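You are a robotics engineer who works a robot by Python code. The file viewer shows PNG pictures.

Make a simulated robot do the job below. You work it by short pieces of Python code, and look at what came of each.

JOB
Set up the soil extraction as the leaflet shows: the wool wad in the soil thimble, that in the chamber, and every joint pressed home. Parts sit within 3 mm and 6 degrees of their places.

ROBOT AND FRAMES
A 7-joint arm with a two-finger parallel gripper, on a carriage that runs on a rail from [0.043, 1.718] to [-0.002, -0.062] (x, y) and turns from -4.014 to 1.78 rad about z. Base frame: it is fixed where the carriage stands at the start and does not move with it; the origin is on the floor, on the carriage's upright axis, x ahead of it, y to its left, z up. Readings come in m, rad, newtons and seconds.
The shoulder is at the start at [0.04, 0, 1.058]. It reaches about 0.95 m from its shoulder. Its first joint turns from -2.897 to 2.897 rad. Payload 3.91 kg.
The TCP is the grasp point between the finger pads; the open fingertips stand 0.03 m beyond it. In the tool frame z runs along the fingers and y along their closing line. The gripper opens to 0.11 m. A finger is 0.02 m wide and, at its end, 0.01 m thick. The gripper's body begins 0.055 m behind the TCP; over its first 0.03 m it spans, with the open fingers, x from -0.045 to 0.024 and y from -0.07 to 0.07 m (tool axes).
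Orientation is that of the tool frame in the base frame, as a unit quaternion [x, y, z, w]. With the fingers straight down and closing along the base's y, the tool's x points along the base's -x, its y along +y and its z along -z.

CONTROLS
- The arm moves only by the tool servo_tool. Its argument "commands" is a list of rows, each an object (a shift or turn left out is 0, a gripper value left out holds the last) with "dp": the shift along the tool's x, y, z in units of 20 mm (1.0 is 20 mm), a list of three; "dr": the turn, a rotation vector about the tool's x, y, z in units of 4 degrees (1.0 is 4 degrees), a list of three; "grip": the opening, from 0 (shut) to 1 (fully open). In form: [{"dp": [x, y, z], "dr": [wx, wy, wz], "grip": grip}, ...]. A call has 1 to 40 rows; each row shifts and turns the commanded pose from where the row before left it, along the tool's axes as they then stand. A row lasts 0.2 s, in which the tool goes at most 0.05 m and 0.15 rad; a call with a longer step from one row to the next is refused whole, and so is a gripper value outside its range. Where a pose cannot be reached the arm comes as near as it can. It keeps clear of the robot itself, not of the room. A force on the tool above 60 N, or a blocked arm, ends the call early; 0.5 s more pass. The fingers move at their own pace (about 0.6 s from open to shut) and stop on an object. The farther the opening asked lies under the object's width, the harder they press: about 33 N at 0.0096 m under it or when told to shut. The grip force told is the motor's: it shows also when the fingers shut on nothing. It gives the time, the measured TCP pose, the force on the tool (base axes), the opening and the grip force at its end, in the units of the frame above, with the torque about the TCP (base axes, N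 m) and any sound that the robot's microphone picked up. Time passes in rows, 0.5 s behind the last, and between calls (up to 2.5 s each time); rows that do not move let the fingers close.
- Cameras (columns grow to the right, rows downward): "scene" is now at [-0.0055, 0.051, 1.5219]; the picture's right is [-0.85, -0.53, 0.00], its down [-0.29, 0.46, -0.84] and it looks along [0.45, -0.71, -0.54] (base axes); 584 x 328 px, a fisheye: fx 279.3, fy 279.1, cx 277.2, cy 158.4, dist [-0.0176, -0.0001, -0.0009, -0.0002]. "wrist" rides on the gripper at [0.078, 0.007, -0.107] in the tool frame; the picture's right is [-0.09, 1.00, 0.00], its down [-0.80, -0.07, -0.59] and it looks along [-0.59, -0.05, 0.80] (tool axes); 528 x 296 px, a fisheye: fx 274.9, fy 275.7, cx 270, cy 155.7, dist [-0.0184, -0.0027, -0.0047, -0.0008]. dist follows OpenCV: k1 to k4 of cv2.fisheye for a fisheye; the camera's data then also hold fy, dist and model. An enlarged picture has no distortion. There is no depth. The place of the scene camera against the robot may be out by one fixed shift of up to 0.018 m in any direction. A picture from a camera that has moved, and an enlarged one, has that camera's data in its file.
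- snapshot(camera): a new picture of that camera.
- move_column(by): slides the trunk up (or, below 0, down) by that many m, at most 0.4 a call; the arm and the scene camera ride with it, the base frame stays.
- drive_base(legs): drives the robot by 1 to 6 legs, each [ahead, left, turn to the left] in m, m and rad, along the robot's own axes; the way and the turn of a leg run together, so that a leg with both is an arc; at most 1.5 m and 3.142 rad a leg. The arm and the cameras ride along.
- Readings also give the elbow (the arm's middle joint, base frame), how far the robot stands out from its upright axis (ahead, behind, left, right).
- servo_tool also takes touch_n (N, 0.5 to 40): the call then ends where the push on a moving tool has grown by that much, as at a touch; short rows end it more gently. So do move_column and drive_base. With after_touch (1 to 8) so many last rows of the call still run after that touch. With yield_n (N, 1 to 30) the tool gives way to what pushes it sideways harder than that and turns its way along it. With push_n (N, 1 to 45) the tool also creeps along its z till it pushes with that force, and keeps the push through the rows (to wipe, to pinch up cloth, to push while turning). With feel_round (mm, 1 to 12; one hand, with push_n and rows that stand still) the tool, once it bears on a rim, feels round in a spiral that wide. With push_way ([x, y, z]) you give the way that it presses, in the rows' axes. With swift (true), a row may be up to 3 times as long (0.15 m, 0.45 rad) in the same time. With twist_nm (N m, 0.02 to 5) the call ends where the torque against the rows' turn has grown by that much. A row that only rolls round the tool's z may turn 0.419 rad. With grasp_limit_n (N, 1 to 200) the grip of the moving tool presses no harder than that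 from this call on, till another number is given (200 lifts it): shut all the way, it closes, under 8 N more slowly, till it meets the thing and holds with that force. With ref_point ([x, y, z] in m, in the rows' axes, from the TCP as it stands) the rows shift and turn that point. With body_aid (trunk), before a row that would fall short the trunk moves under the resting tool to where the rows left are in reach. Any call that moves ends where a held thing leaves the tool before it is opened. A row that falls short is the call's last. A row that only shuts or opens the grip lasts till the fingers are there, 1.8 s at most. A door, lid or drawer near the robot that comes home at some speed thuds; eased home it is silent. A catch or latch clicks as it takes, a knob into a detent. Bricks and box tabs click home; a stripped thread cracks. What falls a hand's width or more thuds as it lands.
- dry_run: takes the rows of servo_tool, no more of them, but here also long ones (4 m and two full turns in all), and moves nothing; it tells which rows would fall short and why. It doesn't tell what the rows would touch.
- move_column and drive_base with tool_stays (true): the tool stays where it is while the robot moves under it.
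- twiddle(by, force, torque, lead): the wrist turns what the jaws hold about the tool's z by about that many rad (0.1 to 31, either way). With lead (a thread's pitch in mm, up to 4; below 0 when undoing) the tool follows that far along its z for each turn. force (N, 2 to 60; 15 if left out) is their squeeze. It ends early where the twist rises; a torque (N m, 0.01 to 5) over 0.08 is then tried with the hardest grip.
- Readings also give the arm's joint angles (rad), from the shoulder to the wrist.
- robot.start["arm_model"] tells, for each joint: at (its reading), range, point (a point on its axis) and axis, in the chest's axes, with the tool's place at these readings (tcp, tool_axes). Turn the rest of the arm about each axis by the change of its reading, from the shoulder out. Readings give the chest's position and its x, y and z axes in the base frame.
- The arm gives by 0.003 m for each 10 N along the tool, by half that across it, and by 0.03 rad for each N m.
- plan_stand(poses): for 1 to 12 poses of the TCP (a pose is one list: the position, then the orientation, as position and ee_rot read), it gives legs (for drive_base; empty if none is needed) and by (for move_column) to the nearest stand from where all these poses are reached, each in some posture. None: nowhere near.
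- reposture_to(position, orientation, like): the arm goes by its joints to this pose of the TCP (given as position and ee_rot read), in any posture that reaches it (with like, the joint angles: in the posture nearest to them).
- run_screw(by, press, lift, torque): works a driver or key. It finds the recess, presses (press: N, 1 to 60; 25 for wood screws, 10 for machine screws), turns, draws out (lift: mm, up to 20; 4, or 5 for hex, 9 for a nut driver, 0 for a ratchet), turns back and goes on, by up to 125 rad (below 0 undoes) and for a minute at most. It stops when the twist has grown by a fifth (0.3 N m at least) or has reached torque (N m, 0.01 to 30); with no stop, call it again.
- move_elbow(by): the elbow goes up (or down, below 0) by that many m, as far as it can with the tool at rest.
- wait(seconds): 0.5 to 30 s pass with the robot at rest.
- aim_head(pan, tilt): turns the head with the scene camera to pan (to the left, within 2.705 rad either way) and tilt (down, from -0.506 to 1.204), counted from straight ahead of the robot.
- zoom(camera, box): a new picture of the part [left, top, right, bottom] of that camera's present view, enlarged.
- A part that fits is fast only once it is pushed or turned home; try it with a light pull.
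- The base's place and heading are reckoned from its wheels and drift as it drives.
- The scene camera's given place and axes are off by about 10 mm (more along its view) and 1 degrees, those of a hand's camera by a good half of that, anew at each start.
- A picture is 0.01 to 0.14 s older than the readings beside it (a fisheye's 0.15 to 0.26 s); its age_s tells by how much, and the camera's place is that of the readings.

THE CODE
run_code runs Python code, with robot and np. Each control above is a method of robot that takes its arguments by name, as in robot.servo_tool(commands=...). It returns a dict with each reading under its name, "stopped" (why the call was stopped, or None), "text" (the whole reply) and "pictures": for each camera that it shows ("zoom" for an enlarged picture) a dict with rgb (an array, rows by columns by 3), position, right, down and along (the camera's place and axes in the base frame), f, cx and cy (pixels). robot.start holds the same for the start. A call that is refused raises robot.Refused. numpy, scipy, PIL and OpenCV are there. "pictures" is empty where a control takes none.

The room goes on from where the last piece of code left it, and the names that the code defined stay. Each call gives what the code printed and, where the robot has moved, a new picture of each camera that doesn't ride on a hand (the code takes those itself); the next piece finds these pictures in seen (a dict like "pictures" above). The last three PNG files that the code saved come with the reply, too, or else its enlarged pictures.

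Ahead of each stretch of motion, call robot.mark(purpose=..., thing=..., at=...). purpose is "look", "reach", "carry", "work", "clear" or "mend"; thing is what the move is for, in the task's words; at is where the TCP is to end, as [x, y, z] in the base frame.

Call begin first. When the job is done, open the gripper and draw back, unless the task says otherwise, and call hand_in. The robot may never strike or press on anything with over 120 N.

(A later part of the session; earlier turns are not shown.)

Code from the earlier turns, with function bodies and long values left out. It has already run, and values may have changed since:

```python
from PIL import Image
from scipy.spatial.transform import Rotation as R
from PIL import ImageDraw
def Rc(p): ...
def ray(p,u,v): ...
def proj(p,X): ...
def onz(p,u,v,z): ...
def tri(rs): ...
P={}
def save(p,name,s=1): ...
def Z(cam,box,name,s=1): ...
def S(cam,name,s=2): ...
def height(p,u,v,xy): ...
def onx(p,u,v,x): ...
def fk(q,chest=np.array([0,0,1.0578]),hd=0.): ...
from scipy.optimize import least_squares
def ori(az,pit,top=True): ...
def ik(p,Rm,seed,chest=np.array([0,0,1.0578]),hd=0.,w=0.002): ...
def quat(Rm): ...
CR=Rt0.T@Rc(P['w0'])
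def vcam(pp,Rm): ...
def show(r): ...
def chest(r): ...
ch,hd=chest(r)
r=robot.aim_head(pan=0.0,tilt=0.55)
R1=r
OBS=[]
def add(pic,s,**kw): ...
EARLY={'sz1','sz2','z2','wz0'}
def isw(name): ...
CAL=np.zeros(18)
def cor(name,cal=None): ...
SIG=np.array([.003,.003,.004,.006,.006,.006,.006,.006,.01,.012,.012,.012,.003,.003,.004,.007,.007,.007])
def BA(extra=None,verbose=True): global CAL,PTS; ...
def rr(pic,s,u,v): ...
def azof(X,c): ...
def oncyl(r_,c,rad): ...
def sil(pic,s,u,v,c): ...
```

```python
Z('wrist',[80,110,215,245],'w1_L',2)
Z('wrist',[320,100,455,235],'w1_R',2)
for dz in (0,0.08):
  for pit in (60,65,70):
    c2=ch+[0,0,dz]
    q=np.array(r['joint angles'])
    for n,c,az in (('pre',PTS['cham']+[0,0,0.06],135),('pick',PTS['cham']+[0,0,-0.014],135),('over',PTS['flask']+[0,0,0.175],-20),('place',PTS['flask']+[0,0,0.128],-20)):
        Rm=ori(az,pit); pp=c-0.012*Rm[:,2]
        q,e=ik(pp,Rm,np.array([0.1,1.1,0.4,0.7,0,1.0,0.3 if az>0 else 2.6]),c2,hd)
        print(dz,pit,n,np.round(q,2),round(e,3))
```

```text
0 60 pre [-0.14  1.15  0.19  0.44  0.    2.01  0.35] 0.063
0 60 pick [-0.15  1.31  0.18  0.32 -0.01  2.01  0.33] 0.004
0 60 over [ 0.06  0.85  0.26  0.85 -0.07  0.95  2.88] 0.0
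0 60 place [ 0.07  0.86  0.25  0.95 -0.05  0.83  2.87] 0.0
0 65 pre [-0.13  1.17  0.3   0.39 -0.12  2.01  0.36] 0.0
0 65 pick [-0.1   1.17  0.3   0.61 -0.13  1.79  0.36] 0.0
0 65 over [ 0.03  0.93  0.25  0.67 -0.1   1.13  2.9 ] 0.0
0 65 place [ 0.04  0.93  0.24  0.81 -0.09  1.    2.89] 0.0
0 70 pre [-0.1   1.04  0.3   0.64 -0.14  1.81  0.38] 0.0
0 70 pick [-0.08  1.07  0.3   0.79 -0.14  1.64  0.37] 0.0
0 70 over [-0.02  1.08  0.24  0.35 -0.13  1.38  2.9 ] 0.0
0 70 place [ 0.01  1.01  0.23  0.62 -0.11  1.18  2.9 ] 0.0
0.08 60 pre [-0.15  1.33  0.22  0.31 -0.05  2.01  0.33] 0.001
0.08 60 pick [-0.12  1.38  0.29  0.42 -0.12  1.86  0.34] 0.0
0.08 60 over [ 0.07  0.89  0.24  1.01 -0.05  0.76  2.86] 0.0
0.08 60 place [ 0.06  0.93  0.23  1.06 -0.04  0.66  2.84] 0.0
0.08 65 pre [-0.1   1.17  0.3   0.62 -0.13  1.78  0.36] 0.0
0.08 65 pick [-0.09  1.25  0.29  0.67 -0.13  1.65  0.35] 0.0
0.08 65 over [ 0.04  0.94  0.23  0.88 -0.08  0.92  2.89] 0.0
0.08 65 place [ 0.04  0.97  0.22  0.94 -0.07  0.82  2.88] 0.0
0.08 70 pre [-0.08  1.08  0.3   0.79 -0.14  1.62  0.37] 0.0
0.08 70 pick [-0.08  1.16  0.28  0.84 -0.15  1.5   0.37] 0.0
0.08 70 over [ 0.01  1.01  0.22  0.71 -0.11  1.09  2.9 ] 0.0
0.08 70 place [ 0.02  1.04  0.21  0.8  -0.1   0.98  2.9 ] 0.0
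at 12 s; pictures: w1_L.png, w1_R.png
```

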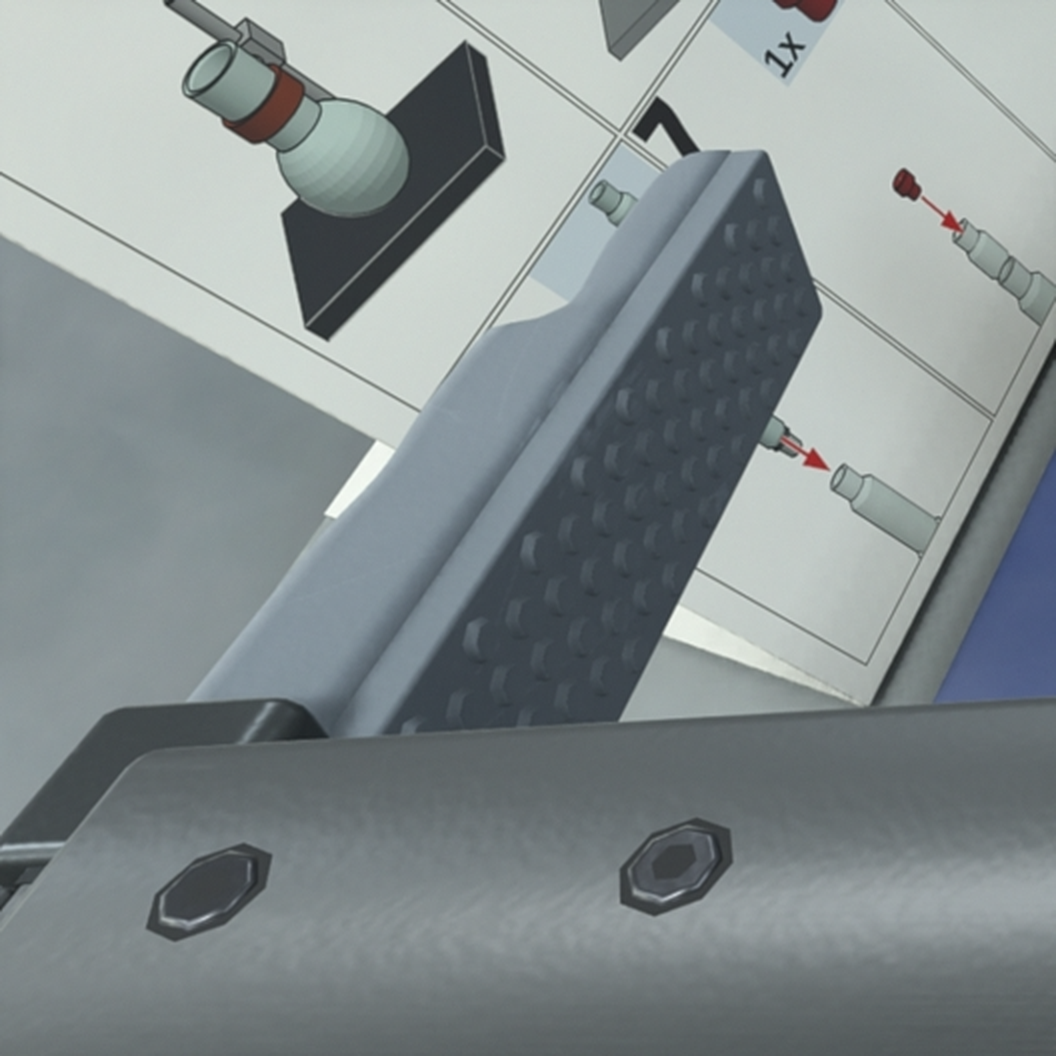

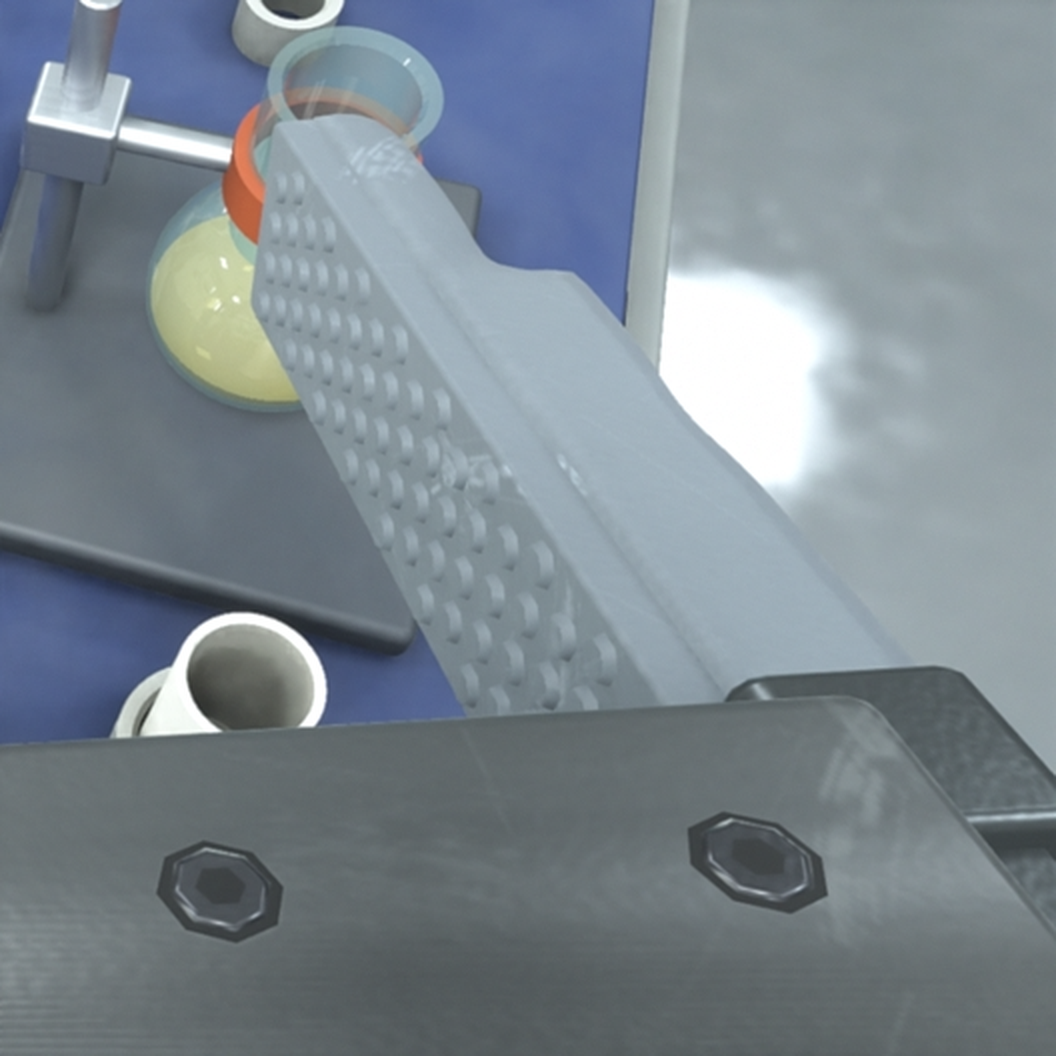

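```python
def pose(r): return np.array(r['position']),R.from_quat(r['ee_rot']).as_matrix()
t1,M1=pose(R1)
for n in ('w1','w1_cham','w1_L','w1_R'): print(M1.T@(P[n]['position']-t1), R.from_matrix((M1.T@Rc(P[n]))@CR.T).as_rotvec())
print(fk(np.array(R1['joint angles']),*chest(R1))[0],t1, R.from_matrix(fk(np.array(R1['joint angles']),*chest(R1))[1]@M1.T).as_rotvec())
add('w1_L',2,fLu=(766,151),fLl=(823,311),sc1=(209,892),sc2=(676,866))
add('w1_R',2,fRu=(275,124),fRl=(251,300),sc3=(220,891),sc4=(757,861))
add('s1_hand',2,fRu=(206,535),fRl=(227,593),sc4=(518,469),sc3=(497,511),sc2=(441,617),sc1=(418,664))
def ex(cal,pts):
    T=lambda n:M1.T@(pts[n]-t1)
    m=np.array([1,-1,1]); res=[]
    res+=list((T('sc1')*m-T('sc4'))/0.001)+list((T('sc2')*m-T('sc3'))/0.001)
    res+=list((T('fRu')-[0.01,0.055,0.03])/0.0012)+list((T('fRl')-[-0.01,0.055,0.03])/0.0012)
    c=cor('w1_L',cal)
    for a,b in (('fLu','fRu'),('fLl','fRl')):
        o=[o for o in OBS if o[1]==a][0]
        res+=list((proj(c,t1+M1@(T(b)*m))-o[2:])/c['f']/0.005)
    return np.array(res)
BA(ex)
for n in ('fRu','fRl','sc1','sc2','sc3','sc4'): print(n,M1.T@(PTS[n]-t1))
```

```text
[ 0.0782  0.0068 -0.1062] [ 0.0027 -0.0025 -0.0017]
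[ 0.0782  0.0068 -0.1062] [ 0.0027 -0.0025 -0.0017]
[ 0.0782  0.0068 -0.1062] [ 0.0027 -0.0025 -0.0017]
[ 0.0782  0.0068 -0.1062] [ 0.0027 -0.0025 -0.0017]
[ 0.4591 -0.4499  1.0802] [ 0.4595 -0.4505  1.0794] [-0.0012  0.001  -0.001 ]
cal [ 0.0025 -0.0006  0.0024  0.0056  0.0018 -0.0014 -0.0069  0.0056  0.0029
 -0.0021 -0.0027  0.018  -0.0004  0.0007  0.0003  0.0017  0.0006 -0.0077] 
sd [0.0005 0.001  0.0016 0.0027 0.0028 0.0032 0.0036 0.0052 0.0057 0.0035
 0.0037 0.0032 0.0025 0.0022 0.0015 0.0027 0.0029 0.0061]
cham [ 0.5971 -0.3703  0.9555] [0.0016 0.001  0.0015]
cond [ 0.7836 -0.3964  0.9441] [0.0032 0.0012 0.0018]
dry [ 0.6849 -0.3295  0.8691] [0.0024 0.0014 0.0022]
emp [ 0.547  -0.5297  0.8602] [0.0015 0.0012 0.0026]
fRl [ 0.5005 -0.4945  1.0587] [0.0008 0.0006 0.001 ]
fRu [ 0.5077 -0.4918  1.0759] [0.0009 0.0005 0.0009]
flask [ 0.6669 -0.5232  0.9109] [0.0024 0.0012 0.0023]
mfr [ 0.9034 -0.6275  0.7893] [0.0065 0.0043 0.0042]
mnl [ 0.4341 -0.2999  0.7893] [0.0021 0.0019 0.0042]
mnr [ 0.4271 -0.6173  0.7892] [0.002  0.0032 0.0042]
rA [ 0.4912 -0.4     0.8159] [0.0024 0.0019 0.0041]
rB [ 0.4685 -0.5295  0.8122] [0.0023 0.0028 0.0043]
rm [ 0.7968 -0.5159  0.8087] [0.0038 0.0016 0.0034]
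rod [ 0.6685 -0.4653  0.9256] [0.0022 0.0008 0.0018]
rs [ 0.8555 -0.5673  0.7983] [0.0048 0.0021 0.004 ]
sc1 [ 0.3993 -0.4244  1.1282] [0.001  0.0007 0.0013]
sc2 [ 0.4063 -0.4435  1.1279] [0.001  0.0005 0.0013]
sc3 [ 0.4231 -0.4902  1.1279] [0.0009 0.0006 0.0014]
sc4 [ 0.4299 -0.5091  1.1284] [0.0009 0.0009 0.0014]
soil [ 0.5525 -0.4356  0.8597] [0.0014 0.0008 0.0023]
stop [ 0.8783 -0.3795  0.816 ] [0.0113 0.0062 0.0096]
rms 0.3789157420454701 [('s1_stand', 'flask', array([-0. , -2.2]))]
fRu [0.01   0.0553 0.0299]
fRl [-0.0088  0.0553  0.0301]
sc1 [ 0.0242 -0.045  -0.0638]
sc2 [ 0.024  -0.0247 -0.0636]
sc3 [ 0.0241  0.0249 -0.0637]
sc4 [ 0.0245  0.0451 -0.0639]
at 12 s; pictures: none, as the robot has not moved
```

```python
from scipy.spatial.transform import Slerp
from scipy.ndimage import gaussian_filter1d
LAST=r
def path(start,wps,v=0.04,w=0.14,blend=1.0,ramp=2.0):
    """start,(pos,R) waypoints -> list of poses, one per row; corners rounded, eased ends"""
    ps=[np.array(start[0],float)]+[np.array(a[0],float) for a in wps]; Rs=[start[1]]+[a[1] for a in wps]
    T=[0.]
    for i in range(len(wps)):
        vi=wps[i][2] if len(wps[i])>2 else v
        T.append(T[-1]+max(np.linalg.norm(ps[i+1]-ps[i])/vi,np.linalg.norm(R.from_matrix(Rs[i].T@Rs[i+1]).as_rotvec())/w,1e-3))
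    dt=T[-1]/max(400,int(T[-1]*50)); tt=np.clip(np.arange(0,T[-1]+dt/2,dt),0,T[-1])
    Pp=np.array([np.interp(tt,T,[p[k] for p in ps]) for k in range(3)]).T
    Q=Slerp(T,R.from_matrix(np.array(Rs)))(tt).as_quat()
    for i in range(1,len(Q)):
        if Q[i]@Q[i-1]<0: Q[i]*=-1
    Y=np.c_[Pp,Q]
    if blend and len(wps)>1:
        n=len(Y)-1; Yp=np.r_[2*Y[0]-Y[:0:-1],Y,2*Y[-1]-Y[-2::-1]]
        Y=gaussian_filter1d(Yp,min(blend*0.6/dt,n/4.5),axis=0)[n:2*n+1]
    ramp=min(ramp,T[-1]); N=max(1,int(np.ceil(T[-1]+ramp)))
    u=np.linspace(0,N,N*20+1); vel=np.minimum(1,np.minimum(u,N-u)/max(ramp,1e-3)); s=np.r_[0,np.cumsum((vel[1:]+vel[:-1])/2)]; s=s[::20]/s[-1]*T[-1]
    out=[]
    for si in s[1:]:
        y=np.array([np.interp(si,tt,Y[:,k]) for k in range(7)]); out.append((y[:3],R.from_quat(y[3:]).as_matrix()))
    out[-1]=(ps[-1],Rs[-1])
    return out
def rows(start,poses,grip=None):
    p,M=start; out=[]
    for i,(p2,M2) in enumerate(poses):
        d={'dp':(M.T@(p2-p)/0.02).tolist(),'dr':(np.degrees(R.from_matrix(M.T@M2).as_rotvec())/4).tolist()}
        if grip is not None:
            g=grip(i,len(poses)) if callable(grip) else grip
            if g is not None: d['grip']=float(np.clip(g/0.11,0,1))
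        out.append(d); p,M=p2,M2
    return out
def go(wps,grip=None,v=0.04,w=0.14,blend=1.0,start=None,ramp=2.0,**kw):
    global LAST,CMD
    st=start or pose(LAST); ps=path(st,wps,v,w,blend,ramp); rs=rows(st,ps,grip)
    assert len(rs)<=40,len(rs)
    LAST=robot.servo_tool(commands=rs,**kw); show(LAST); CMD=ps[-1]
    t,M=pose(LAST); print('   rows',len(rs),'err',t-CMD[0],np.degrees(R.from_matrix(M@CMD[1].T).as_rotvec()).round(2))
    return LAST
def dry(wps):
    st=pose(LAST); print(robot.dry_run(commands=rows(st,[(np.array(a[0]),a[1]) for a in wps]))['text'])
def G(c,az,pit,s=0.,v=None):
    """pose with point c lying s beyond the TCP"""
    M=ori(az,pit); return (np.array(c)-s*M[:,2],M)+((v,) if v else ())
UP=np.array([0,0,1.])
c=PTS['cham']; f_=PTS['flask']
dry([G(c+[-0.03,-0.05,0.07],75,55,.012),G(c+0.04*UP,135,67,.012),G(c-0.014*UP,135,67,.012),G(c+0.08*UP,110,67,.012),G([0.61,-0.47,1.09],40,67,.012),G(f_+0.175*UP,-20,67,.012),G(f_+0.128*UP,-20,67,.012)])
```

```text
every row is in reach
at 12 s; pictures: scene
```

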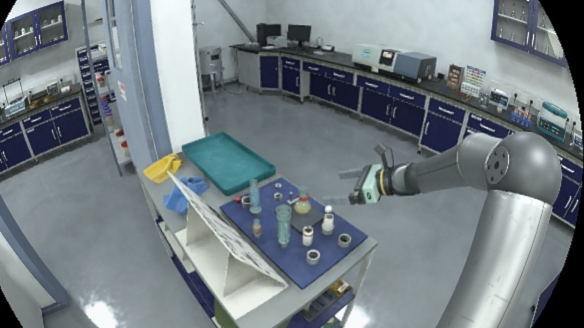

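```python
c=PTS['cham']
robot.mark(purpose='reach',thing='chamber',at=G(c-0.014*UP,135,67,.012)[0].tolist())
go([G(c+[-0.03,-0.03,0.075],95,55,.012),G(c+0.04*UP,135,67,.012)],grip=0.08)
RD={}
def WZ(box,name,s=2):
    RD[name]=LAST; return Z('wrist',box,name,s)
S('wrist','w2'); RD['w2']=LAST
print({k:np.round(proj(cor('w2'),v)).tolist() for k,v in PTS.items() if k in('cham','dry','soil','rA','cond','rod','mnl')})
```

```text
t 16.2 stop None p [0.6007, -0.3724, 1.0067] F [0.7, 1.2, 0.0] T [0.01, 0.01, 0.04] open 0.0801 0.0 q [-0.127, 1.108, 0.229, 0.574, -0.073, 1.848, 0.354] chest [-0.0022, -0.0556, 1.0584]
   > joints allow a turn about the tool's z of: [2.793, -3.491]
   rows 18 err [0.0003 0.0012 0.0001] [-0.26  0.09 -0.07]
{'cham': [265.0, 130.0], 'cond': [400.0, 283.0], 'dry': [363.0, 145.0], 'mnl': [211.0, -7.0], 'rA': [187.0, 76.0], 'rod': [260.0, 259.0], 'soil': [197.0, 138.0]}
at 16 s; pictures: scene, w2.png
```

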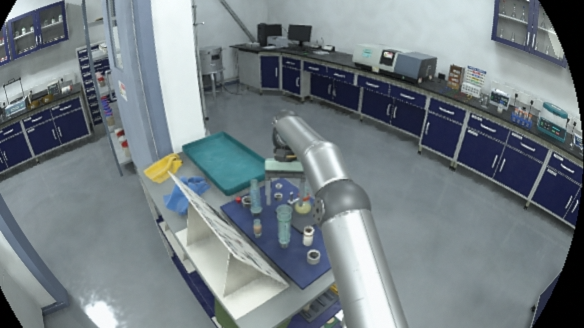

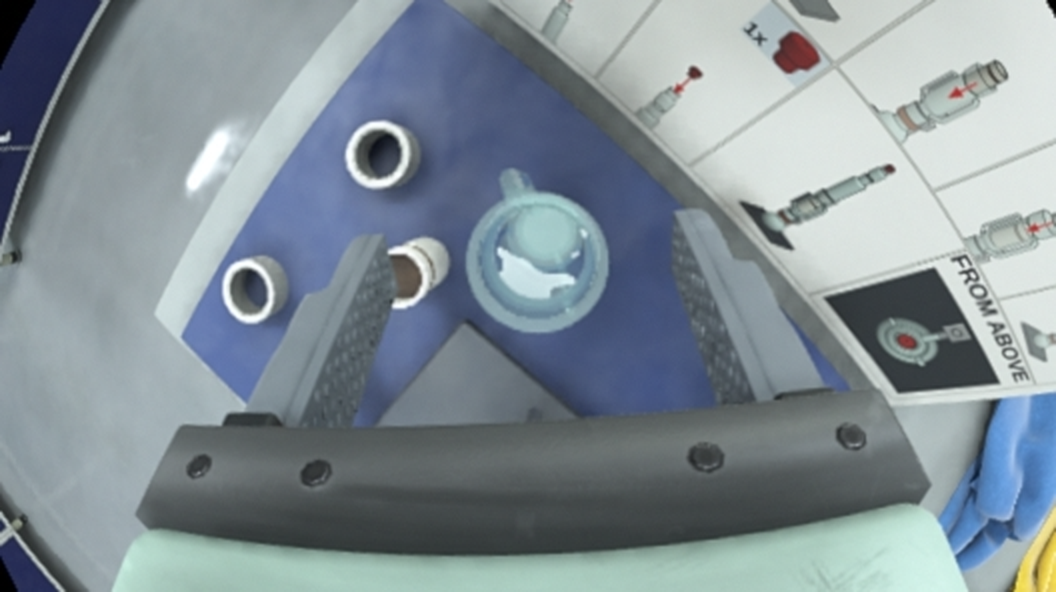

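```python
WZ([222,80,316,174],'w2_cham')
WZ([80,50,230,185],'w2_rings')
Z('scene',[255,165,325,250],'s2_cham',2)
t2,M2=pose(LAST); print(M2.T@(P['w2']['position']-t2),R.from_matrix((M2.T@Rc(P['w2']))@CR.T).as_rotvec())
print(CMD[1].T@(P['w2']['position']-CMD[0]),R.from_matrix((CMD[1].T@Rc(P['w2']))@CR.T).as_rotvec())
tf,Mf,_=fk(np.array(LAST['joint angles']),*chest(LAST)); print(Mf.T@(P['w2']['position']-tf),R.from_matrix((Mf.T@Rc(P['w2']))@CR.T).as_rotvec(),tf-CMD[0],R.from_matrix(Mf@CMD[1].T).as_rotvec())
for rd,n in ((R1,'w1'),(robot.start,'w0')):
    tf,Mf,_=fk(np.array(rd['joint angles']),*chest(rd)); print(Mf.T@(P[n]['position']-tf),R.from_matrix((Mf.T@Rc(P[n]))@CR.T).as_rotvec())
```

```text
[ 0.076   0.0075 -0.1069] [ 0.0001 -0.0009 -0.0008]
[ 0.0768  0.0091 -0.1066] [ 0.0037 -0.003   0.002 ]
[ 0.0756  0.0083 -0.1062] [0.0013 0.0005 0.0003] [-0.0001  0.0007  0.0009] [-0.0045 -0.0004 -0.0006]
[ 0.0774  0.0076 -0.1058] [ 0.0039 -0.0012 -0.0015]
[ 0.0761  0.0063 -0.1076] [ 0.0023 -0.0006 -0.0005]
at 16 s; pictures: w2_cham.png, w2_rings.png, s2_cham.png
```

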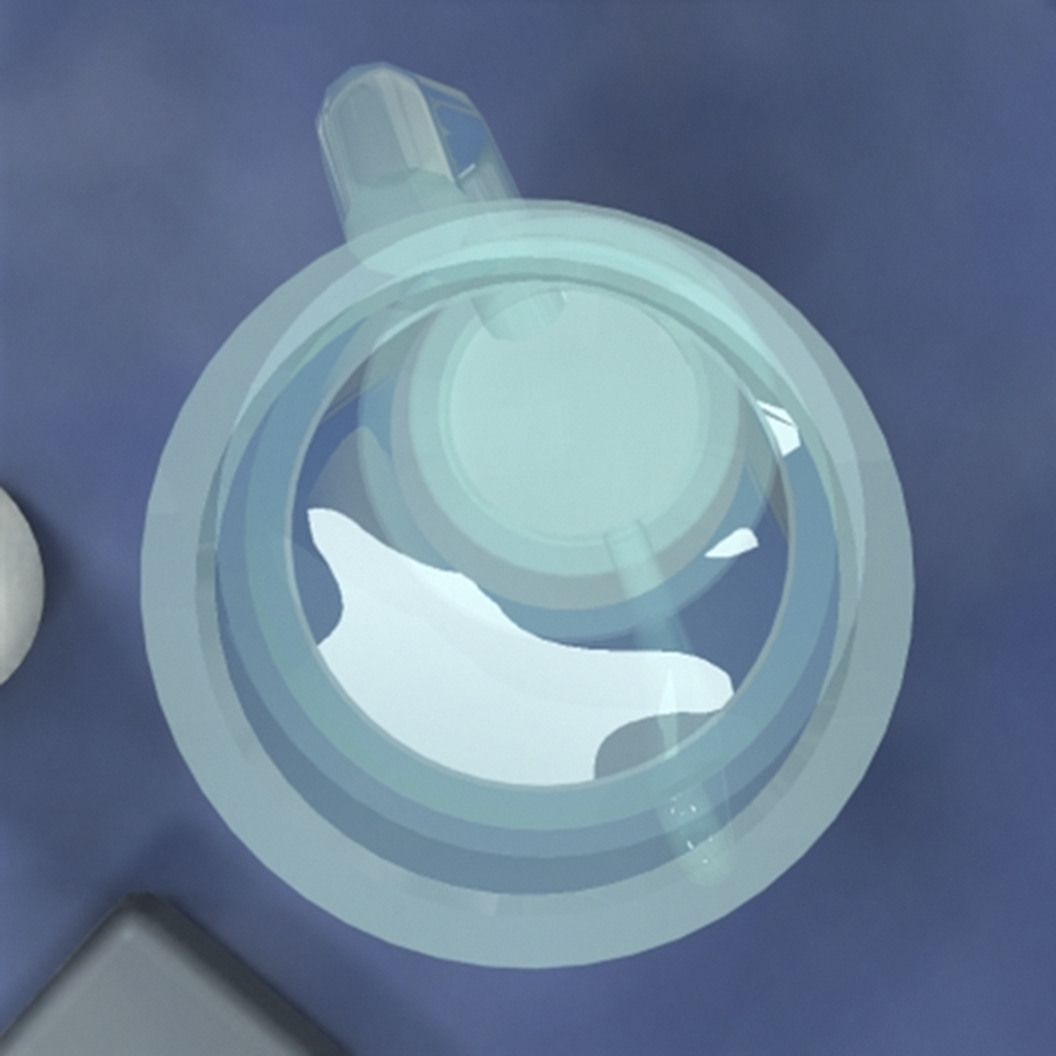

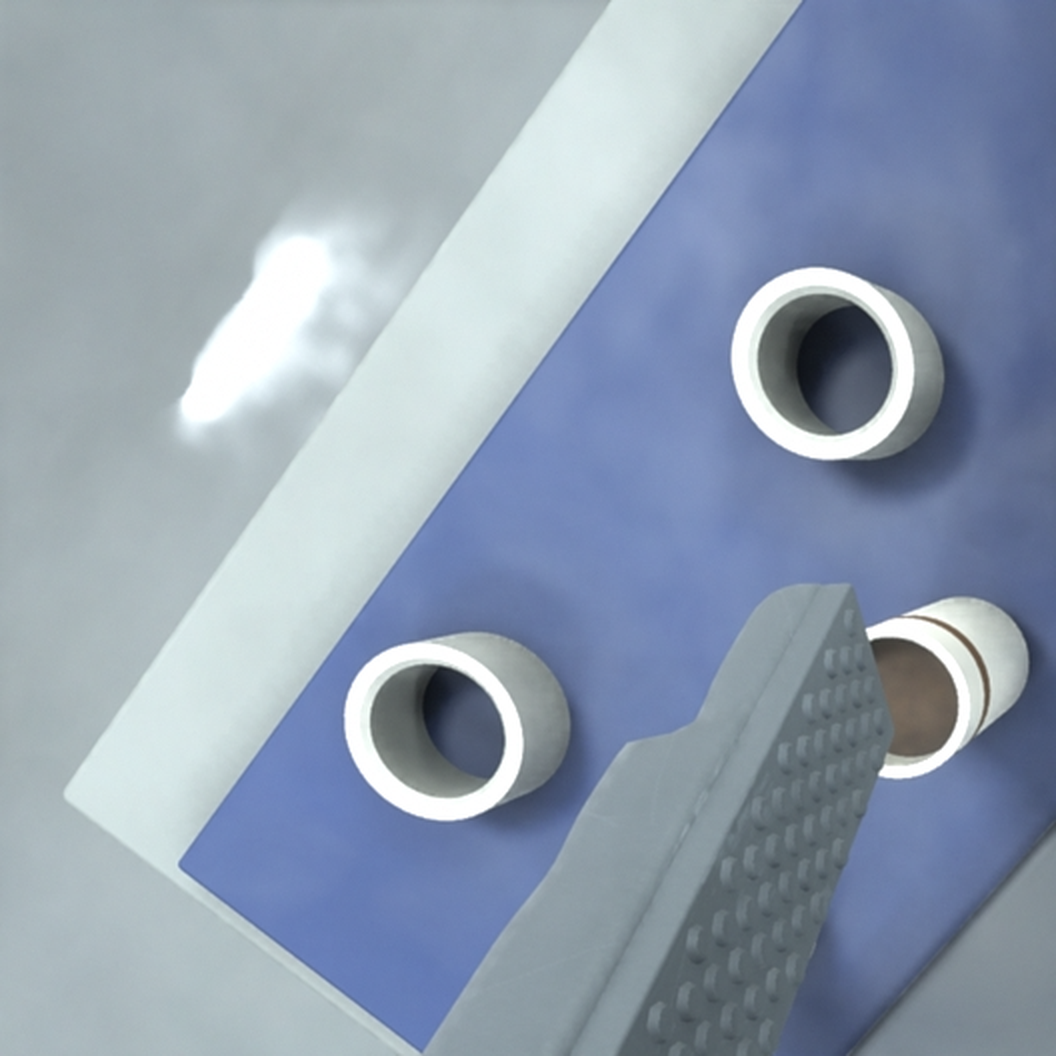

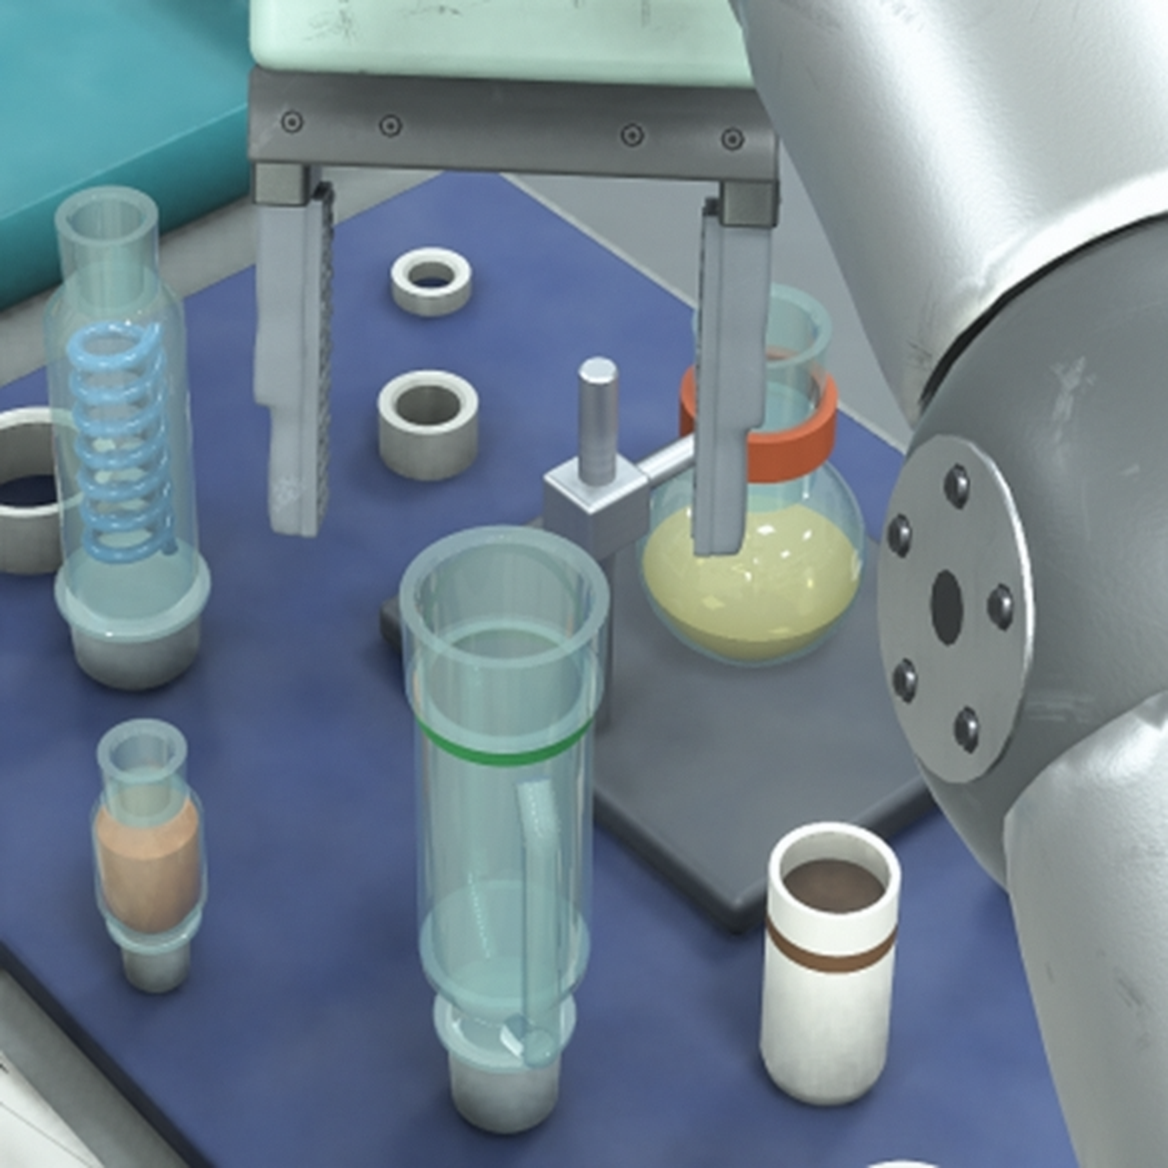

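```python
from scipy.optimize import minimize
from scipy.ndimage import map_coordinates, gaussian_filter
def projN(p,X):
    c=(X-p['position'])@Rc(p); return np.c_[p['cx']+p['f']*c[:,0]/c[:,2],p['cy']+p['f']*c[:,1]/c[:,2]]
def circ(X,r_,a): return np.array(X)+r_*np.c_[np.cos(a),np.sin(a),0*a]
def fitc(pic,X0,r0,rng=0.0015,rr_=0.04,uv=None,sig=0.8):
    p=cor(pic); im=gaussian_filter(p['rgb'].astype(float),(sig,sig,0)); a=np.linspace(0,2*np.pi,180,endpoint=False)
    X0=np.array(X0,float)
    if uv is not None: X0=onz(p,uv[0],uv[1],X0[2])
    def sc(x):
        X=X0+[x[0],x[1],0]; q=projN(p,circ(X,x[2],a)); t=np.roll(q,-1,0)-np.roll(q,1,0); n=np.c_[t[:,1],-t[:,0]]; n/=np.linalg.norm(n,axis=1)[:,None]
        d=[map_coordinates(im[...,k],(q+n).T[::-1],order=1,mode='nearest')-map_coordinates(im[...,k],(q-n).T[::-1],order=1,mode='nearest') for k in range(3)]
        return -np.mean(np.sqrt(np.linalg.norm(d,axis=0)+1))
    px=np.linalg.norm(X0-p['position'])/p['f']; n=int(np.clip(rng/px,2,6)); m=int(np.clip(r0*rr_/px,1,5))
    g=[(dx,dy,r0*(1+dr)) for dx in np.linspace(-rng,rng,2*n+1) for dy in np.linspace(-rng,rng,2*n+1) for dr in np.linspace(-rr_,rr_,2*m+1)]
    x=np.array(min(g,key=sc)); s=minimize(sc,x,method='Nelder-Mead',options=dict(initial_simplex=np.r_[[x],x+px*np.eye(3)],xatol=1e-6,fatol=1e-4))
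    X=X0+[s.x[0],s.x[1],0]
    return X,s.x[2],-s.fun
def overlay(pic,circles,name=None,s=2):
    p=cor(pic); im=Image.fromarray(p['rgb']); im=im.resize((im.width*s,im.height*s),Image.LANCZOS); d=ImageDraw.Draw(im)
    for X,r_ in circles:
        for u,v in (projN(p,circ(X,r_,np.linspace(0,2*np.pi,40,endpoint=False)))+.5)*s-.5: d.ellipse([u-1,v-1,u+1,v+1],fill=(255,0,0))
    if name: im.save(name+'.png')
    return im
# views: averaged tool pose
CT=np.array([0.0772,0.007,-0.1067]); U,_,Vt=np.linalg.svd(R.from_rotvec([0.0015,-0.0008,-0.0007]).as_matrix()@CR); CR=U@Vt
VIEW={}
def toolpose(rd,pic=None):
    L=[pose(rd),fk(np.array(rd['joint angles']),*chest(rd))[:2]]
    if pic is not None:
        M=Rc(pic)@CR.T; L.append((pic['position']-L[0][1]@CT,M))
    return np.mean([l[0] for l in L],0),R.from_matrix(np.array([l[1] for l in L])).mean().as_matrix()
VIEW['w0']=toolpose(robot.start,P['w0']); VIEW['w1']=toolpose(R1,P['w1']); VIEW['w2']=toolpose(LAST,P['w2'])
DV={}
def vw(name): return 'w0' if name=='wz0' else name.split('_')[0]
def vpose(v,dv=None):
    d=(DV if dv is None else dv).get(v,np.zeros(6)); t,M=VIEW[v]; return t+d[:3],R.from_rotvec(d[3:]).as_matrix()@M
SC={k:P['s1'][k] for k in('position','right','down','along')}
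SDZ={}
def cor(name,cal=None,dv=None):
    if cal is None: cal=CAL
    p=dict(P[name])
    if isw(name):
        t,Mt=vpose(vw(name),dv); pos=t+Mt@CT; M=Mt@CR; c=cal[:6]
    else:
        if name not in EARLY: p.update(SC)
        U,_,Vt=np.linalg.svd(Rc(p)); M=U@Vt; pos=p['position']+[0,0,SDZ.get(vw(name),0)]; c=cal[6:12]
    pos=pos+M@c[:3]; M=M@R.from_rotvec(c[3:]).as_matrix()
    if not isw(name):
        if name in EARLY:
            d=(DV if dv is None else dv).get('s0',np.zeros(6)); pos=pos+cal[15:18]+2*d[:3]; M=R.from_rotvec(2*d[3:]).as_matrix()@M
        else: pos=pos+R.from_euler('z',-0.696).apply(cal[15:18])
    if name in EARLY:
        Rz=R.from_euler('z',cal[14]).as_matrix(); pos=Rz@pos+[cal[12],cal[13],0]; M=Rz@M
    p.update(position=pos,right=M[:,0],down=M[:,1],along=M[:,2]); return p
add('w2_cham',2,cham=(528,580))
add('w2_rings',2,rA=(823,363),rB=(435,731),mnr=(180,864))
RAD=dict(cham=0.0233,cond=0.0135,dry=0.011,emp=0.0157,soil=0.0157,flask=0.0183,rA=0.0213,rB=0.0228,rm=0.0152,rs=0.0128)
RHO={}
def refit(pic,n,X0=None,uv=None,**k):
    X,r_,s=fitc(pic,PTS[n] if X0 is None else X0,RAD[n],uv=uv,**k); p=cor(pic)
    for o in [o for o in OBS if o[:2]==(pic,n)]: OBS.remove(o)
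    q=proj(p,X); OBS.append((pic,n,q[0],q[1])); RHO[pic,n]=r_/np.linalg.norm(X-p['position'])
    print(pic,n,X,round(r_,5),round(s,2),'' if uv is None else np.round(q-uv,1)); return X,r_
OV={}
for o in list(OBS):
    if o[1] in RAD: OV.setdefault(o[0],[]).append(refit(o[0],o[1],uv=np.array(o[2:]),rng=0.0008))
ims=[overlay(k,v).resize((700,700),Image.LANCZOS) for k,v in OV.items() if isw(k)]
im=Image.new('RGB',(2100,1400))
for i,m in enumerate(ims): im.paste(m,(700*(i%3),700*(i//3)))
im.save('ov.png')
```

```text
sz1 cond [ 0.7847 -0.3969  0.9441] 0.01351 10.53 [-0.6 -0.7]
sz1 dry [ 0.686  -0.3295  0.8691] 0.011 7.39 [-0.7 -0.4]
sz1 cham [ 0.5973 -0.3701  0.9555] 0.02342 6.26 [-0.3 -0. ]
sz1 rs [ 0.8567 -0.5678  0.7983] 0.01263 11.31 [-0.5 -0.9]
sz1 rm [ 0.7978 -0.5164  0.8087] 0.015 11.44 [-0.3 -1.5]
sz2 soil [ 0.5533 -0.4363  0.8597] 0.01475 10.85 [-0.4 -1.3]
sz2 flask [ 0.6673 -0.5233  0.9109] 0.01841 4.68 [-0.9  1. ]
sz2 rA [ 0.4919 -0.4001  0.8159] 0.02023 11.32 [-0.6 -1.1]
sz2 emp [ 0.5473 -0.5301  0.8602] 0.01475 9.75 [-1.3 -1.9]
sz2 rs [ 0.8566 -0.5679  0.7983] 0.01266 11.37 [-0.9 -0.5]
sz2 rm [ 0.7977 -0.5164  0.8087] 0.01503 11.5 [-0.5 -0.9]
sz2 cham [ 0.5972 -0.3702  0.9555] 0.02344 6.31 [0.3 0. ]
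wz0 rA [ 0.4917 -0.3998  0.8159] 0.02038 11.86 [0.1 0.7]
wz0 rB [ 0.4681 -0.5294  0.8122] 0.02165 11.57 [-0.6  0.6]
w1_cham cham [ 0.5966 -0.3702  0.9555] 0.02347 6.55 [-2.  0.]
w1_cham dry [ 0.6849 -0.329   0.8691] 0.01095 3.56 [-2.3 -2.1]
w1_cond cond [ 0.7837 -0.3969  0.9441] 0.01347 5.67 [-0.1  0.5]
w1_stand rm [ 0.7972 -0.5165  0.8087] 0.01507 12.16 [ 0.4 -1. ]
w1_stand rs [ 0.8562 -0.568   0.7983] 0.01272 10.81 [ 0.2 -1.3]
w1_stand flask [ 0.667  -0.5234  0.9109] 0.01845 5.88 [-0.5  0.1]
w1_stand soil [ 0.5521 -0.4356  0.8597] 0.01564 9.67 [-0.5  0.5]
w1_stand emp [ 0.5466 -0.5301  0.8602] 0.01551 9.16 [0.8 0.3]
s1_cham cham [ 0.5973 -0.3707  0.9555] 0.02343 6.72 [-0.2 -0.1]
s1_cham rm [ 0.7975 -0.5165  0.8087] 0.01501 11.43 [-0.2 -1. ]
s1_cham soil [ 0.5526 -0.436   0.8597] 0.01561 9.24 [-0.  -1.1]
s1_cham rA [ 0.4917 -0.4009  0.8159] 0.02022 10.38 [-0.1 -2.5]
s1_cond cond [ 0.7843 -0.3969  0.9441] 0.01351 6.73 [-0.3 -2.8]
s1_cond dry [ 0.6856 -0.3298  0.8691] 0.01099 7.0 [-0.3 -0.9]
s1_cond rs [ 0.8564 -0.5678  0.7983] 0.01264 11.46 [-0.2 -1.5]
s1_cond rm [ 0.7976 -0.5165  0.8087] 0.01501 11.39 [-0.5 -0.7]
s1_stand flask [ 0.6658 -0.5209  0.9109] 0.01564 4.62 [-1.2 -0.3]
s1_stand emp [ 0.5481 -0.531   0.8602] 0.01473 11.94 [ 0.4 -0.5]
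s1_stand rB [ 0.4687 -0.5299  0.8122] 0.02154 10.9 [ 0.1 -0.3]
w2_cham cham [ 0.5986 -0.3694  0.9555] 0.02323 8.39 [-1.5  7.4]
w2_rings rA [ 0.4922 -0.4     0.8159] 0.02028 12.12 [-0.4  0.8]
w2_rings rB [ 0.4692 -0.5296  0.8122] 0.02164 11.73 [-0.9  0.8]
at 16 s; pictures: none, as the robot has not moved
```

```python
RAD.update(cham=0.0234,flask=0.0184,rA=0.0203,rB=0.0216,rm=0.015,rs=0.01265,soil=0.0156,emp=0.0156)
for pic,n in (('sz2','soil'),('sz2','emp'),('s1_stand','flask'),('s1_stand','emp')): refit(pic,n,rng=0.001,rr_=0.01)
refit('w2_rings','soil',rng=0.002,rr_=0.01)
TOBS=[(o[0],'w1',o[1],o[2],o[3]) for o in OBS if o[1][:2] in('sc','fL','fR')]
OBS[:]=[o for o in OBS if o[1][:2] not in('sc','fL','fR')]
for k,(u,v) in dict(sc4=(291.5,121.5),sc3=(390,126),sc2=(632,135),sc1=(732,139)).items(): TOBS.append(('s2_cham','w2',k,(u+.5)/2-.5,(v+.5)/2-.5))
TG=np.array([0.024,-0.0637,0.045,0.0248,0.0095,0.055,0.03]); TG0=TG.copy(); TGS=np.array([.001,.003,.003,.003,.0007,.0004,.0008])
def tpt(n,g): return {'sc1':[g[0],-g[2],g[1]],'sc2':[g[0],-g[3],g[1]],'sc3':[g[0],g[3],g[1]],'sc4':[g[0],g[2],g[1]],'fLu':[g[4],-g[5],g[6]],'fLl':[-g[4],-g[5],g[6]],'fRu':[g[4],g[5],g[6]],'fRl':[-g[4],g[5],g[6]]}[n]
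def BA(only=None):
    global CAL,PTS,DV,TG
    names=sorted({o[1] for o in OBS}); names=[n for n in names if len({vw(o[0]) for o in OBS if o[1]==n})>1]
    obs=[o for o in OBS if o[1] in names]; views=sorted({vw(o[0]) for o in obs if isw(o[0])}|{o[1] for o in TOBS})+['s0']
    rn=[n for n in names if n in RAD]
    X0=np.concatenate([tri([ray(cor(o[0]),o[2],o[3]) for o in obs if o[1]==n])[0] for n in names])
    i1=25; i2=i1+6*len(views); i3=i2+3*len(names)
    def un(x): return x[:18],x[18:25],{v:x[i1+6*i:i1+6*i+6] for i,v in enumerate(views)},{n:x[i2+3*i:i2+3*i+3] for i,n in enumerate(names)},dict(zip(rn,x[i3:]))
    def f(x):
        cal,g,dv,pts,rad=un(x); cams={n:cor(n,cal,dv) for n in {o[0] for o in obs+TOBS}}
        res=[(proj(cams[o[0]],pts[o[1]])-o[2:])/cams[o[0]]['f']/((0.0006 if isw(o[0]) else 0.0003)*(1 if o[:2] in RHO else 2.5)) for o in obs]
        for o in TOBS:
            t,M=vpose(o[1],dv); res.append((proj(cams[o[0]],t+M@tpt(o[2],g))-o[3:])/cams[o[0]]['f']/(0.003 if isw(o[0]) else 0.0007))
        res.append([(rad[n]/np.linalg.norm(pts[n]-cams[pic]['position'])-v)/0.0003 for (pic,n),v in RHO.items() if n in rad and pic in cams])
        res+= [cal/SIG,(g-TG0)/TGS,np.array([pts['mnl'][2]-pts['mnr'][2],pts['mnl'][2]-pts['mfr'][2]])/0.0005]+[d/np.array([.0005]*3+[.001]*3) for d in dv.values()]
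        return np.concatenate(res)
    s=least_squares(f,np.r_[CAL,TG,np.concatenate([DV.get(v,np.zeros(6)) for v in views]),X0,[RAD[n] for n in rn]],x_scale=0.002,loss='soft_l1',f_scale=2,max_nfev=15)
    CAL,TG,dv,pts,rad=un(s.x); DV.update(dv); PTS.update(pts); RAD.update(rad)
    sd=np.sqrt(np.diag(np.linalg.inv(s.jac.T@s.jac)))
    print('cal',CAL[:6],'sd',sd[:6]); 
    for i,n in enumerate(names):
        if only is None or n in only: print(n,PTS[n],sd[i2+3*i:i2+3*i+3],round(RAD.get(n,0),4))
    e_=s.fun[:2*len(obs+TOBS)].reshape(-1,2); print('rms',e_.std(),[(o[:3],np.round(e,1)) for o,e in zip(obs+TOBS,e_) if abs(e).max()>2])
BA(); print(DV,TG)
overlay('w2_cham',[(PTS['cham'],RAD['cham']),(PTS['cham']-0.166*UP,0.013),(PTS['cham']-0.14*UP,0.0172),(PTS['cham']-0.11*UP,0.0203)],'ov')
```

```text
sz2 soil [ 0.5533 -0.4363  0.8597] 0.01474 10.85 
sz2 emp [ 0.5473 -0.5301  0.8602] 0.01476 9.75 
s1_stand flask [ 0.6678 -0.5235  0.9109] 0.01837 4.95 
s1_stand emp [ 0.5481 -0.531   0.8602] 0.01471 11.94 
w2_rings soil [ 0.5527 -0.4377  0.8597] 0.01564 6.57 
cal [ 0.0019 -0.0011  0.0013  0.005   0.0064 -0.005 ] sd [0.0002 0.0005 0.001  0.0018 0.0015 0.0019]
cham [ 0.5984 -0.3695  0.9538] [0.0005 0.0004 0.0008] 0.0237
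cond [ 0.7873 -0.3964  0.9427] [0.0013 0.0006 0.0011] 0.0136
dry [ 0.6871 -0.3288  0.867 ] [0.001  0.0006 0.0012] 0.011
emp [ 0.5479 -0.5314  0.8597] [0.0007 0.0008 0.0012] 0.0155
flask [ 0.6693 -0.5244  0.9103] [0.001  0.0008 0.0012] 0.0186
mfr [ 0.9106 -0.6336  0.7861] [0.0026 0.0022 0.0017] 0
mnl [ 0.4335 -0.2993  0.7861] [0.001  0.0009 0.0016] 0
mnr [ 0.4276 -0.6202  0.786 ] [0.001  0.0014 0.0016] 0
rA [ 0.4915 -0.4002  0.8143] [0.0006 0.0006 0.0013] 0.0204
rB [ 0.4688 -0.5311  0.8099] [0.0007 0.0009 0.0013] 0.0218
rm [ 0.7997 -0.5178  0.8082] [0.0018 0.001  0.0018] 0.0151
rod [ 0.6709 -0.4661  0.9242] [0.0011 0.0007 0.0012] 0
rs [ 0.8585 -0.5694  0.7986] [0.0023 0.0013 0.0022] 0.0128
soil [ 0.5532 -0.4367  0.8588] [0.0006 0.0006 0.0012] 0.0157
stop [ 0.8847 -0.3817  0.8111] [0.0103 0.0055 0.0088] 0
rms 0.9707660105376716 [(('s1_cham', 'soil', np.float64(420.71383761712536)), array([ 2.3, -3.6])), (('w2_rings', 'soil', np.float64(439.26952416824486)), array([ 7.3, -3.3])), (('s2_cham', 'w2', 'sc4'), array([-2.6,  0.7])), (('s2_cham', 'w2', 'sc3'), array([-2.4,  0.4])), (('s2_cham', 'w2', 'sc2'), array([-2.4,  0.3])), (('s2_cham', 'w2', 'sc1'), array([-2.2,  0.1]))]
{'w0': array([-0.0001, -0.0001,  0.    , -0.0003,  0.0001, -0.    ]), 'w1': array([ 0.0003,  0.0003, -0.0004, -0.0007,  0.0004,  0.0003]), 'w2': array([-0.0002, -0.0003,  0.0004,  0.0014, -0.0002, -0.0001]), 's0': array([ 0.0001,  0.0001,  0.0001, -0.0001, -0.001 ,  0.0006])} [ 0.023  -0.0638  0.0463  0.0254  0.0095  0.0557  0.0303]
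at 16 s; pictures: ov.png
```

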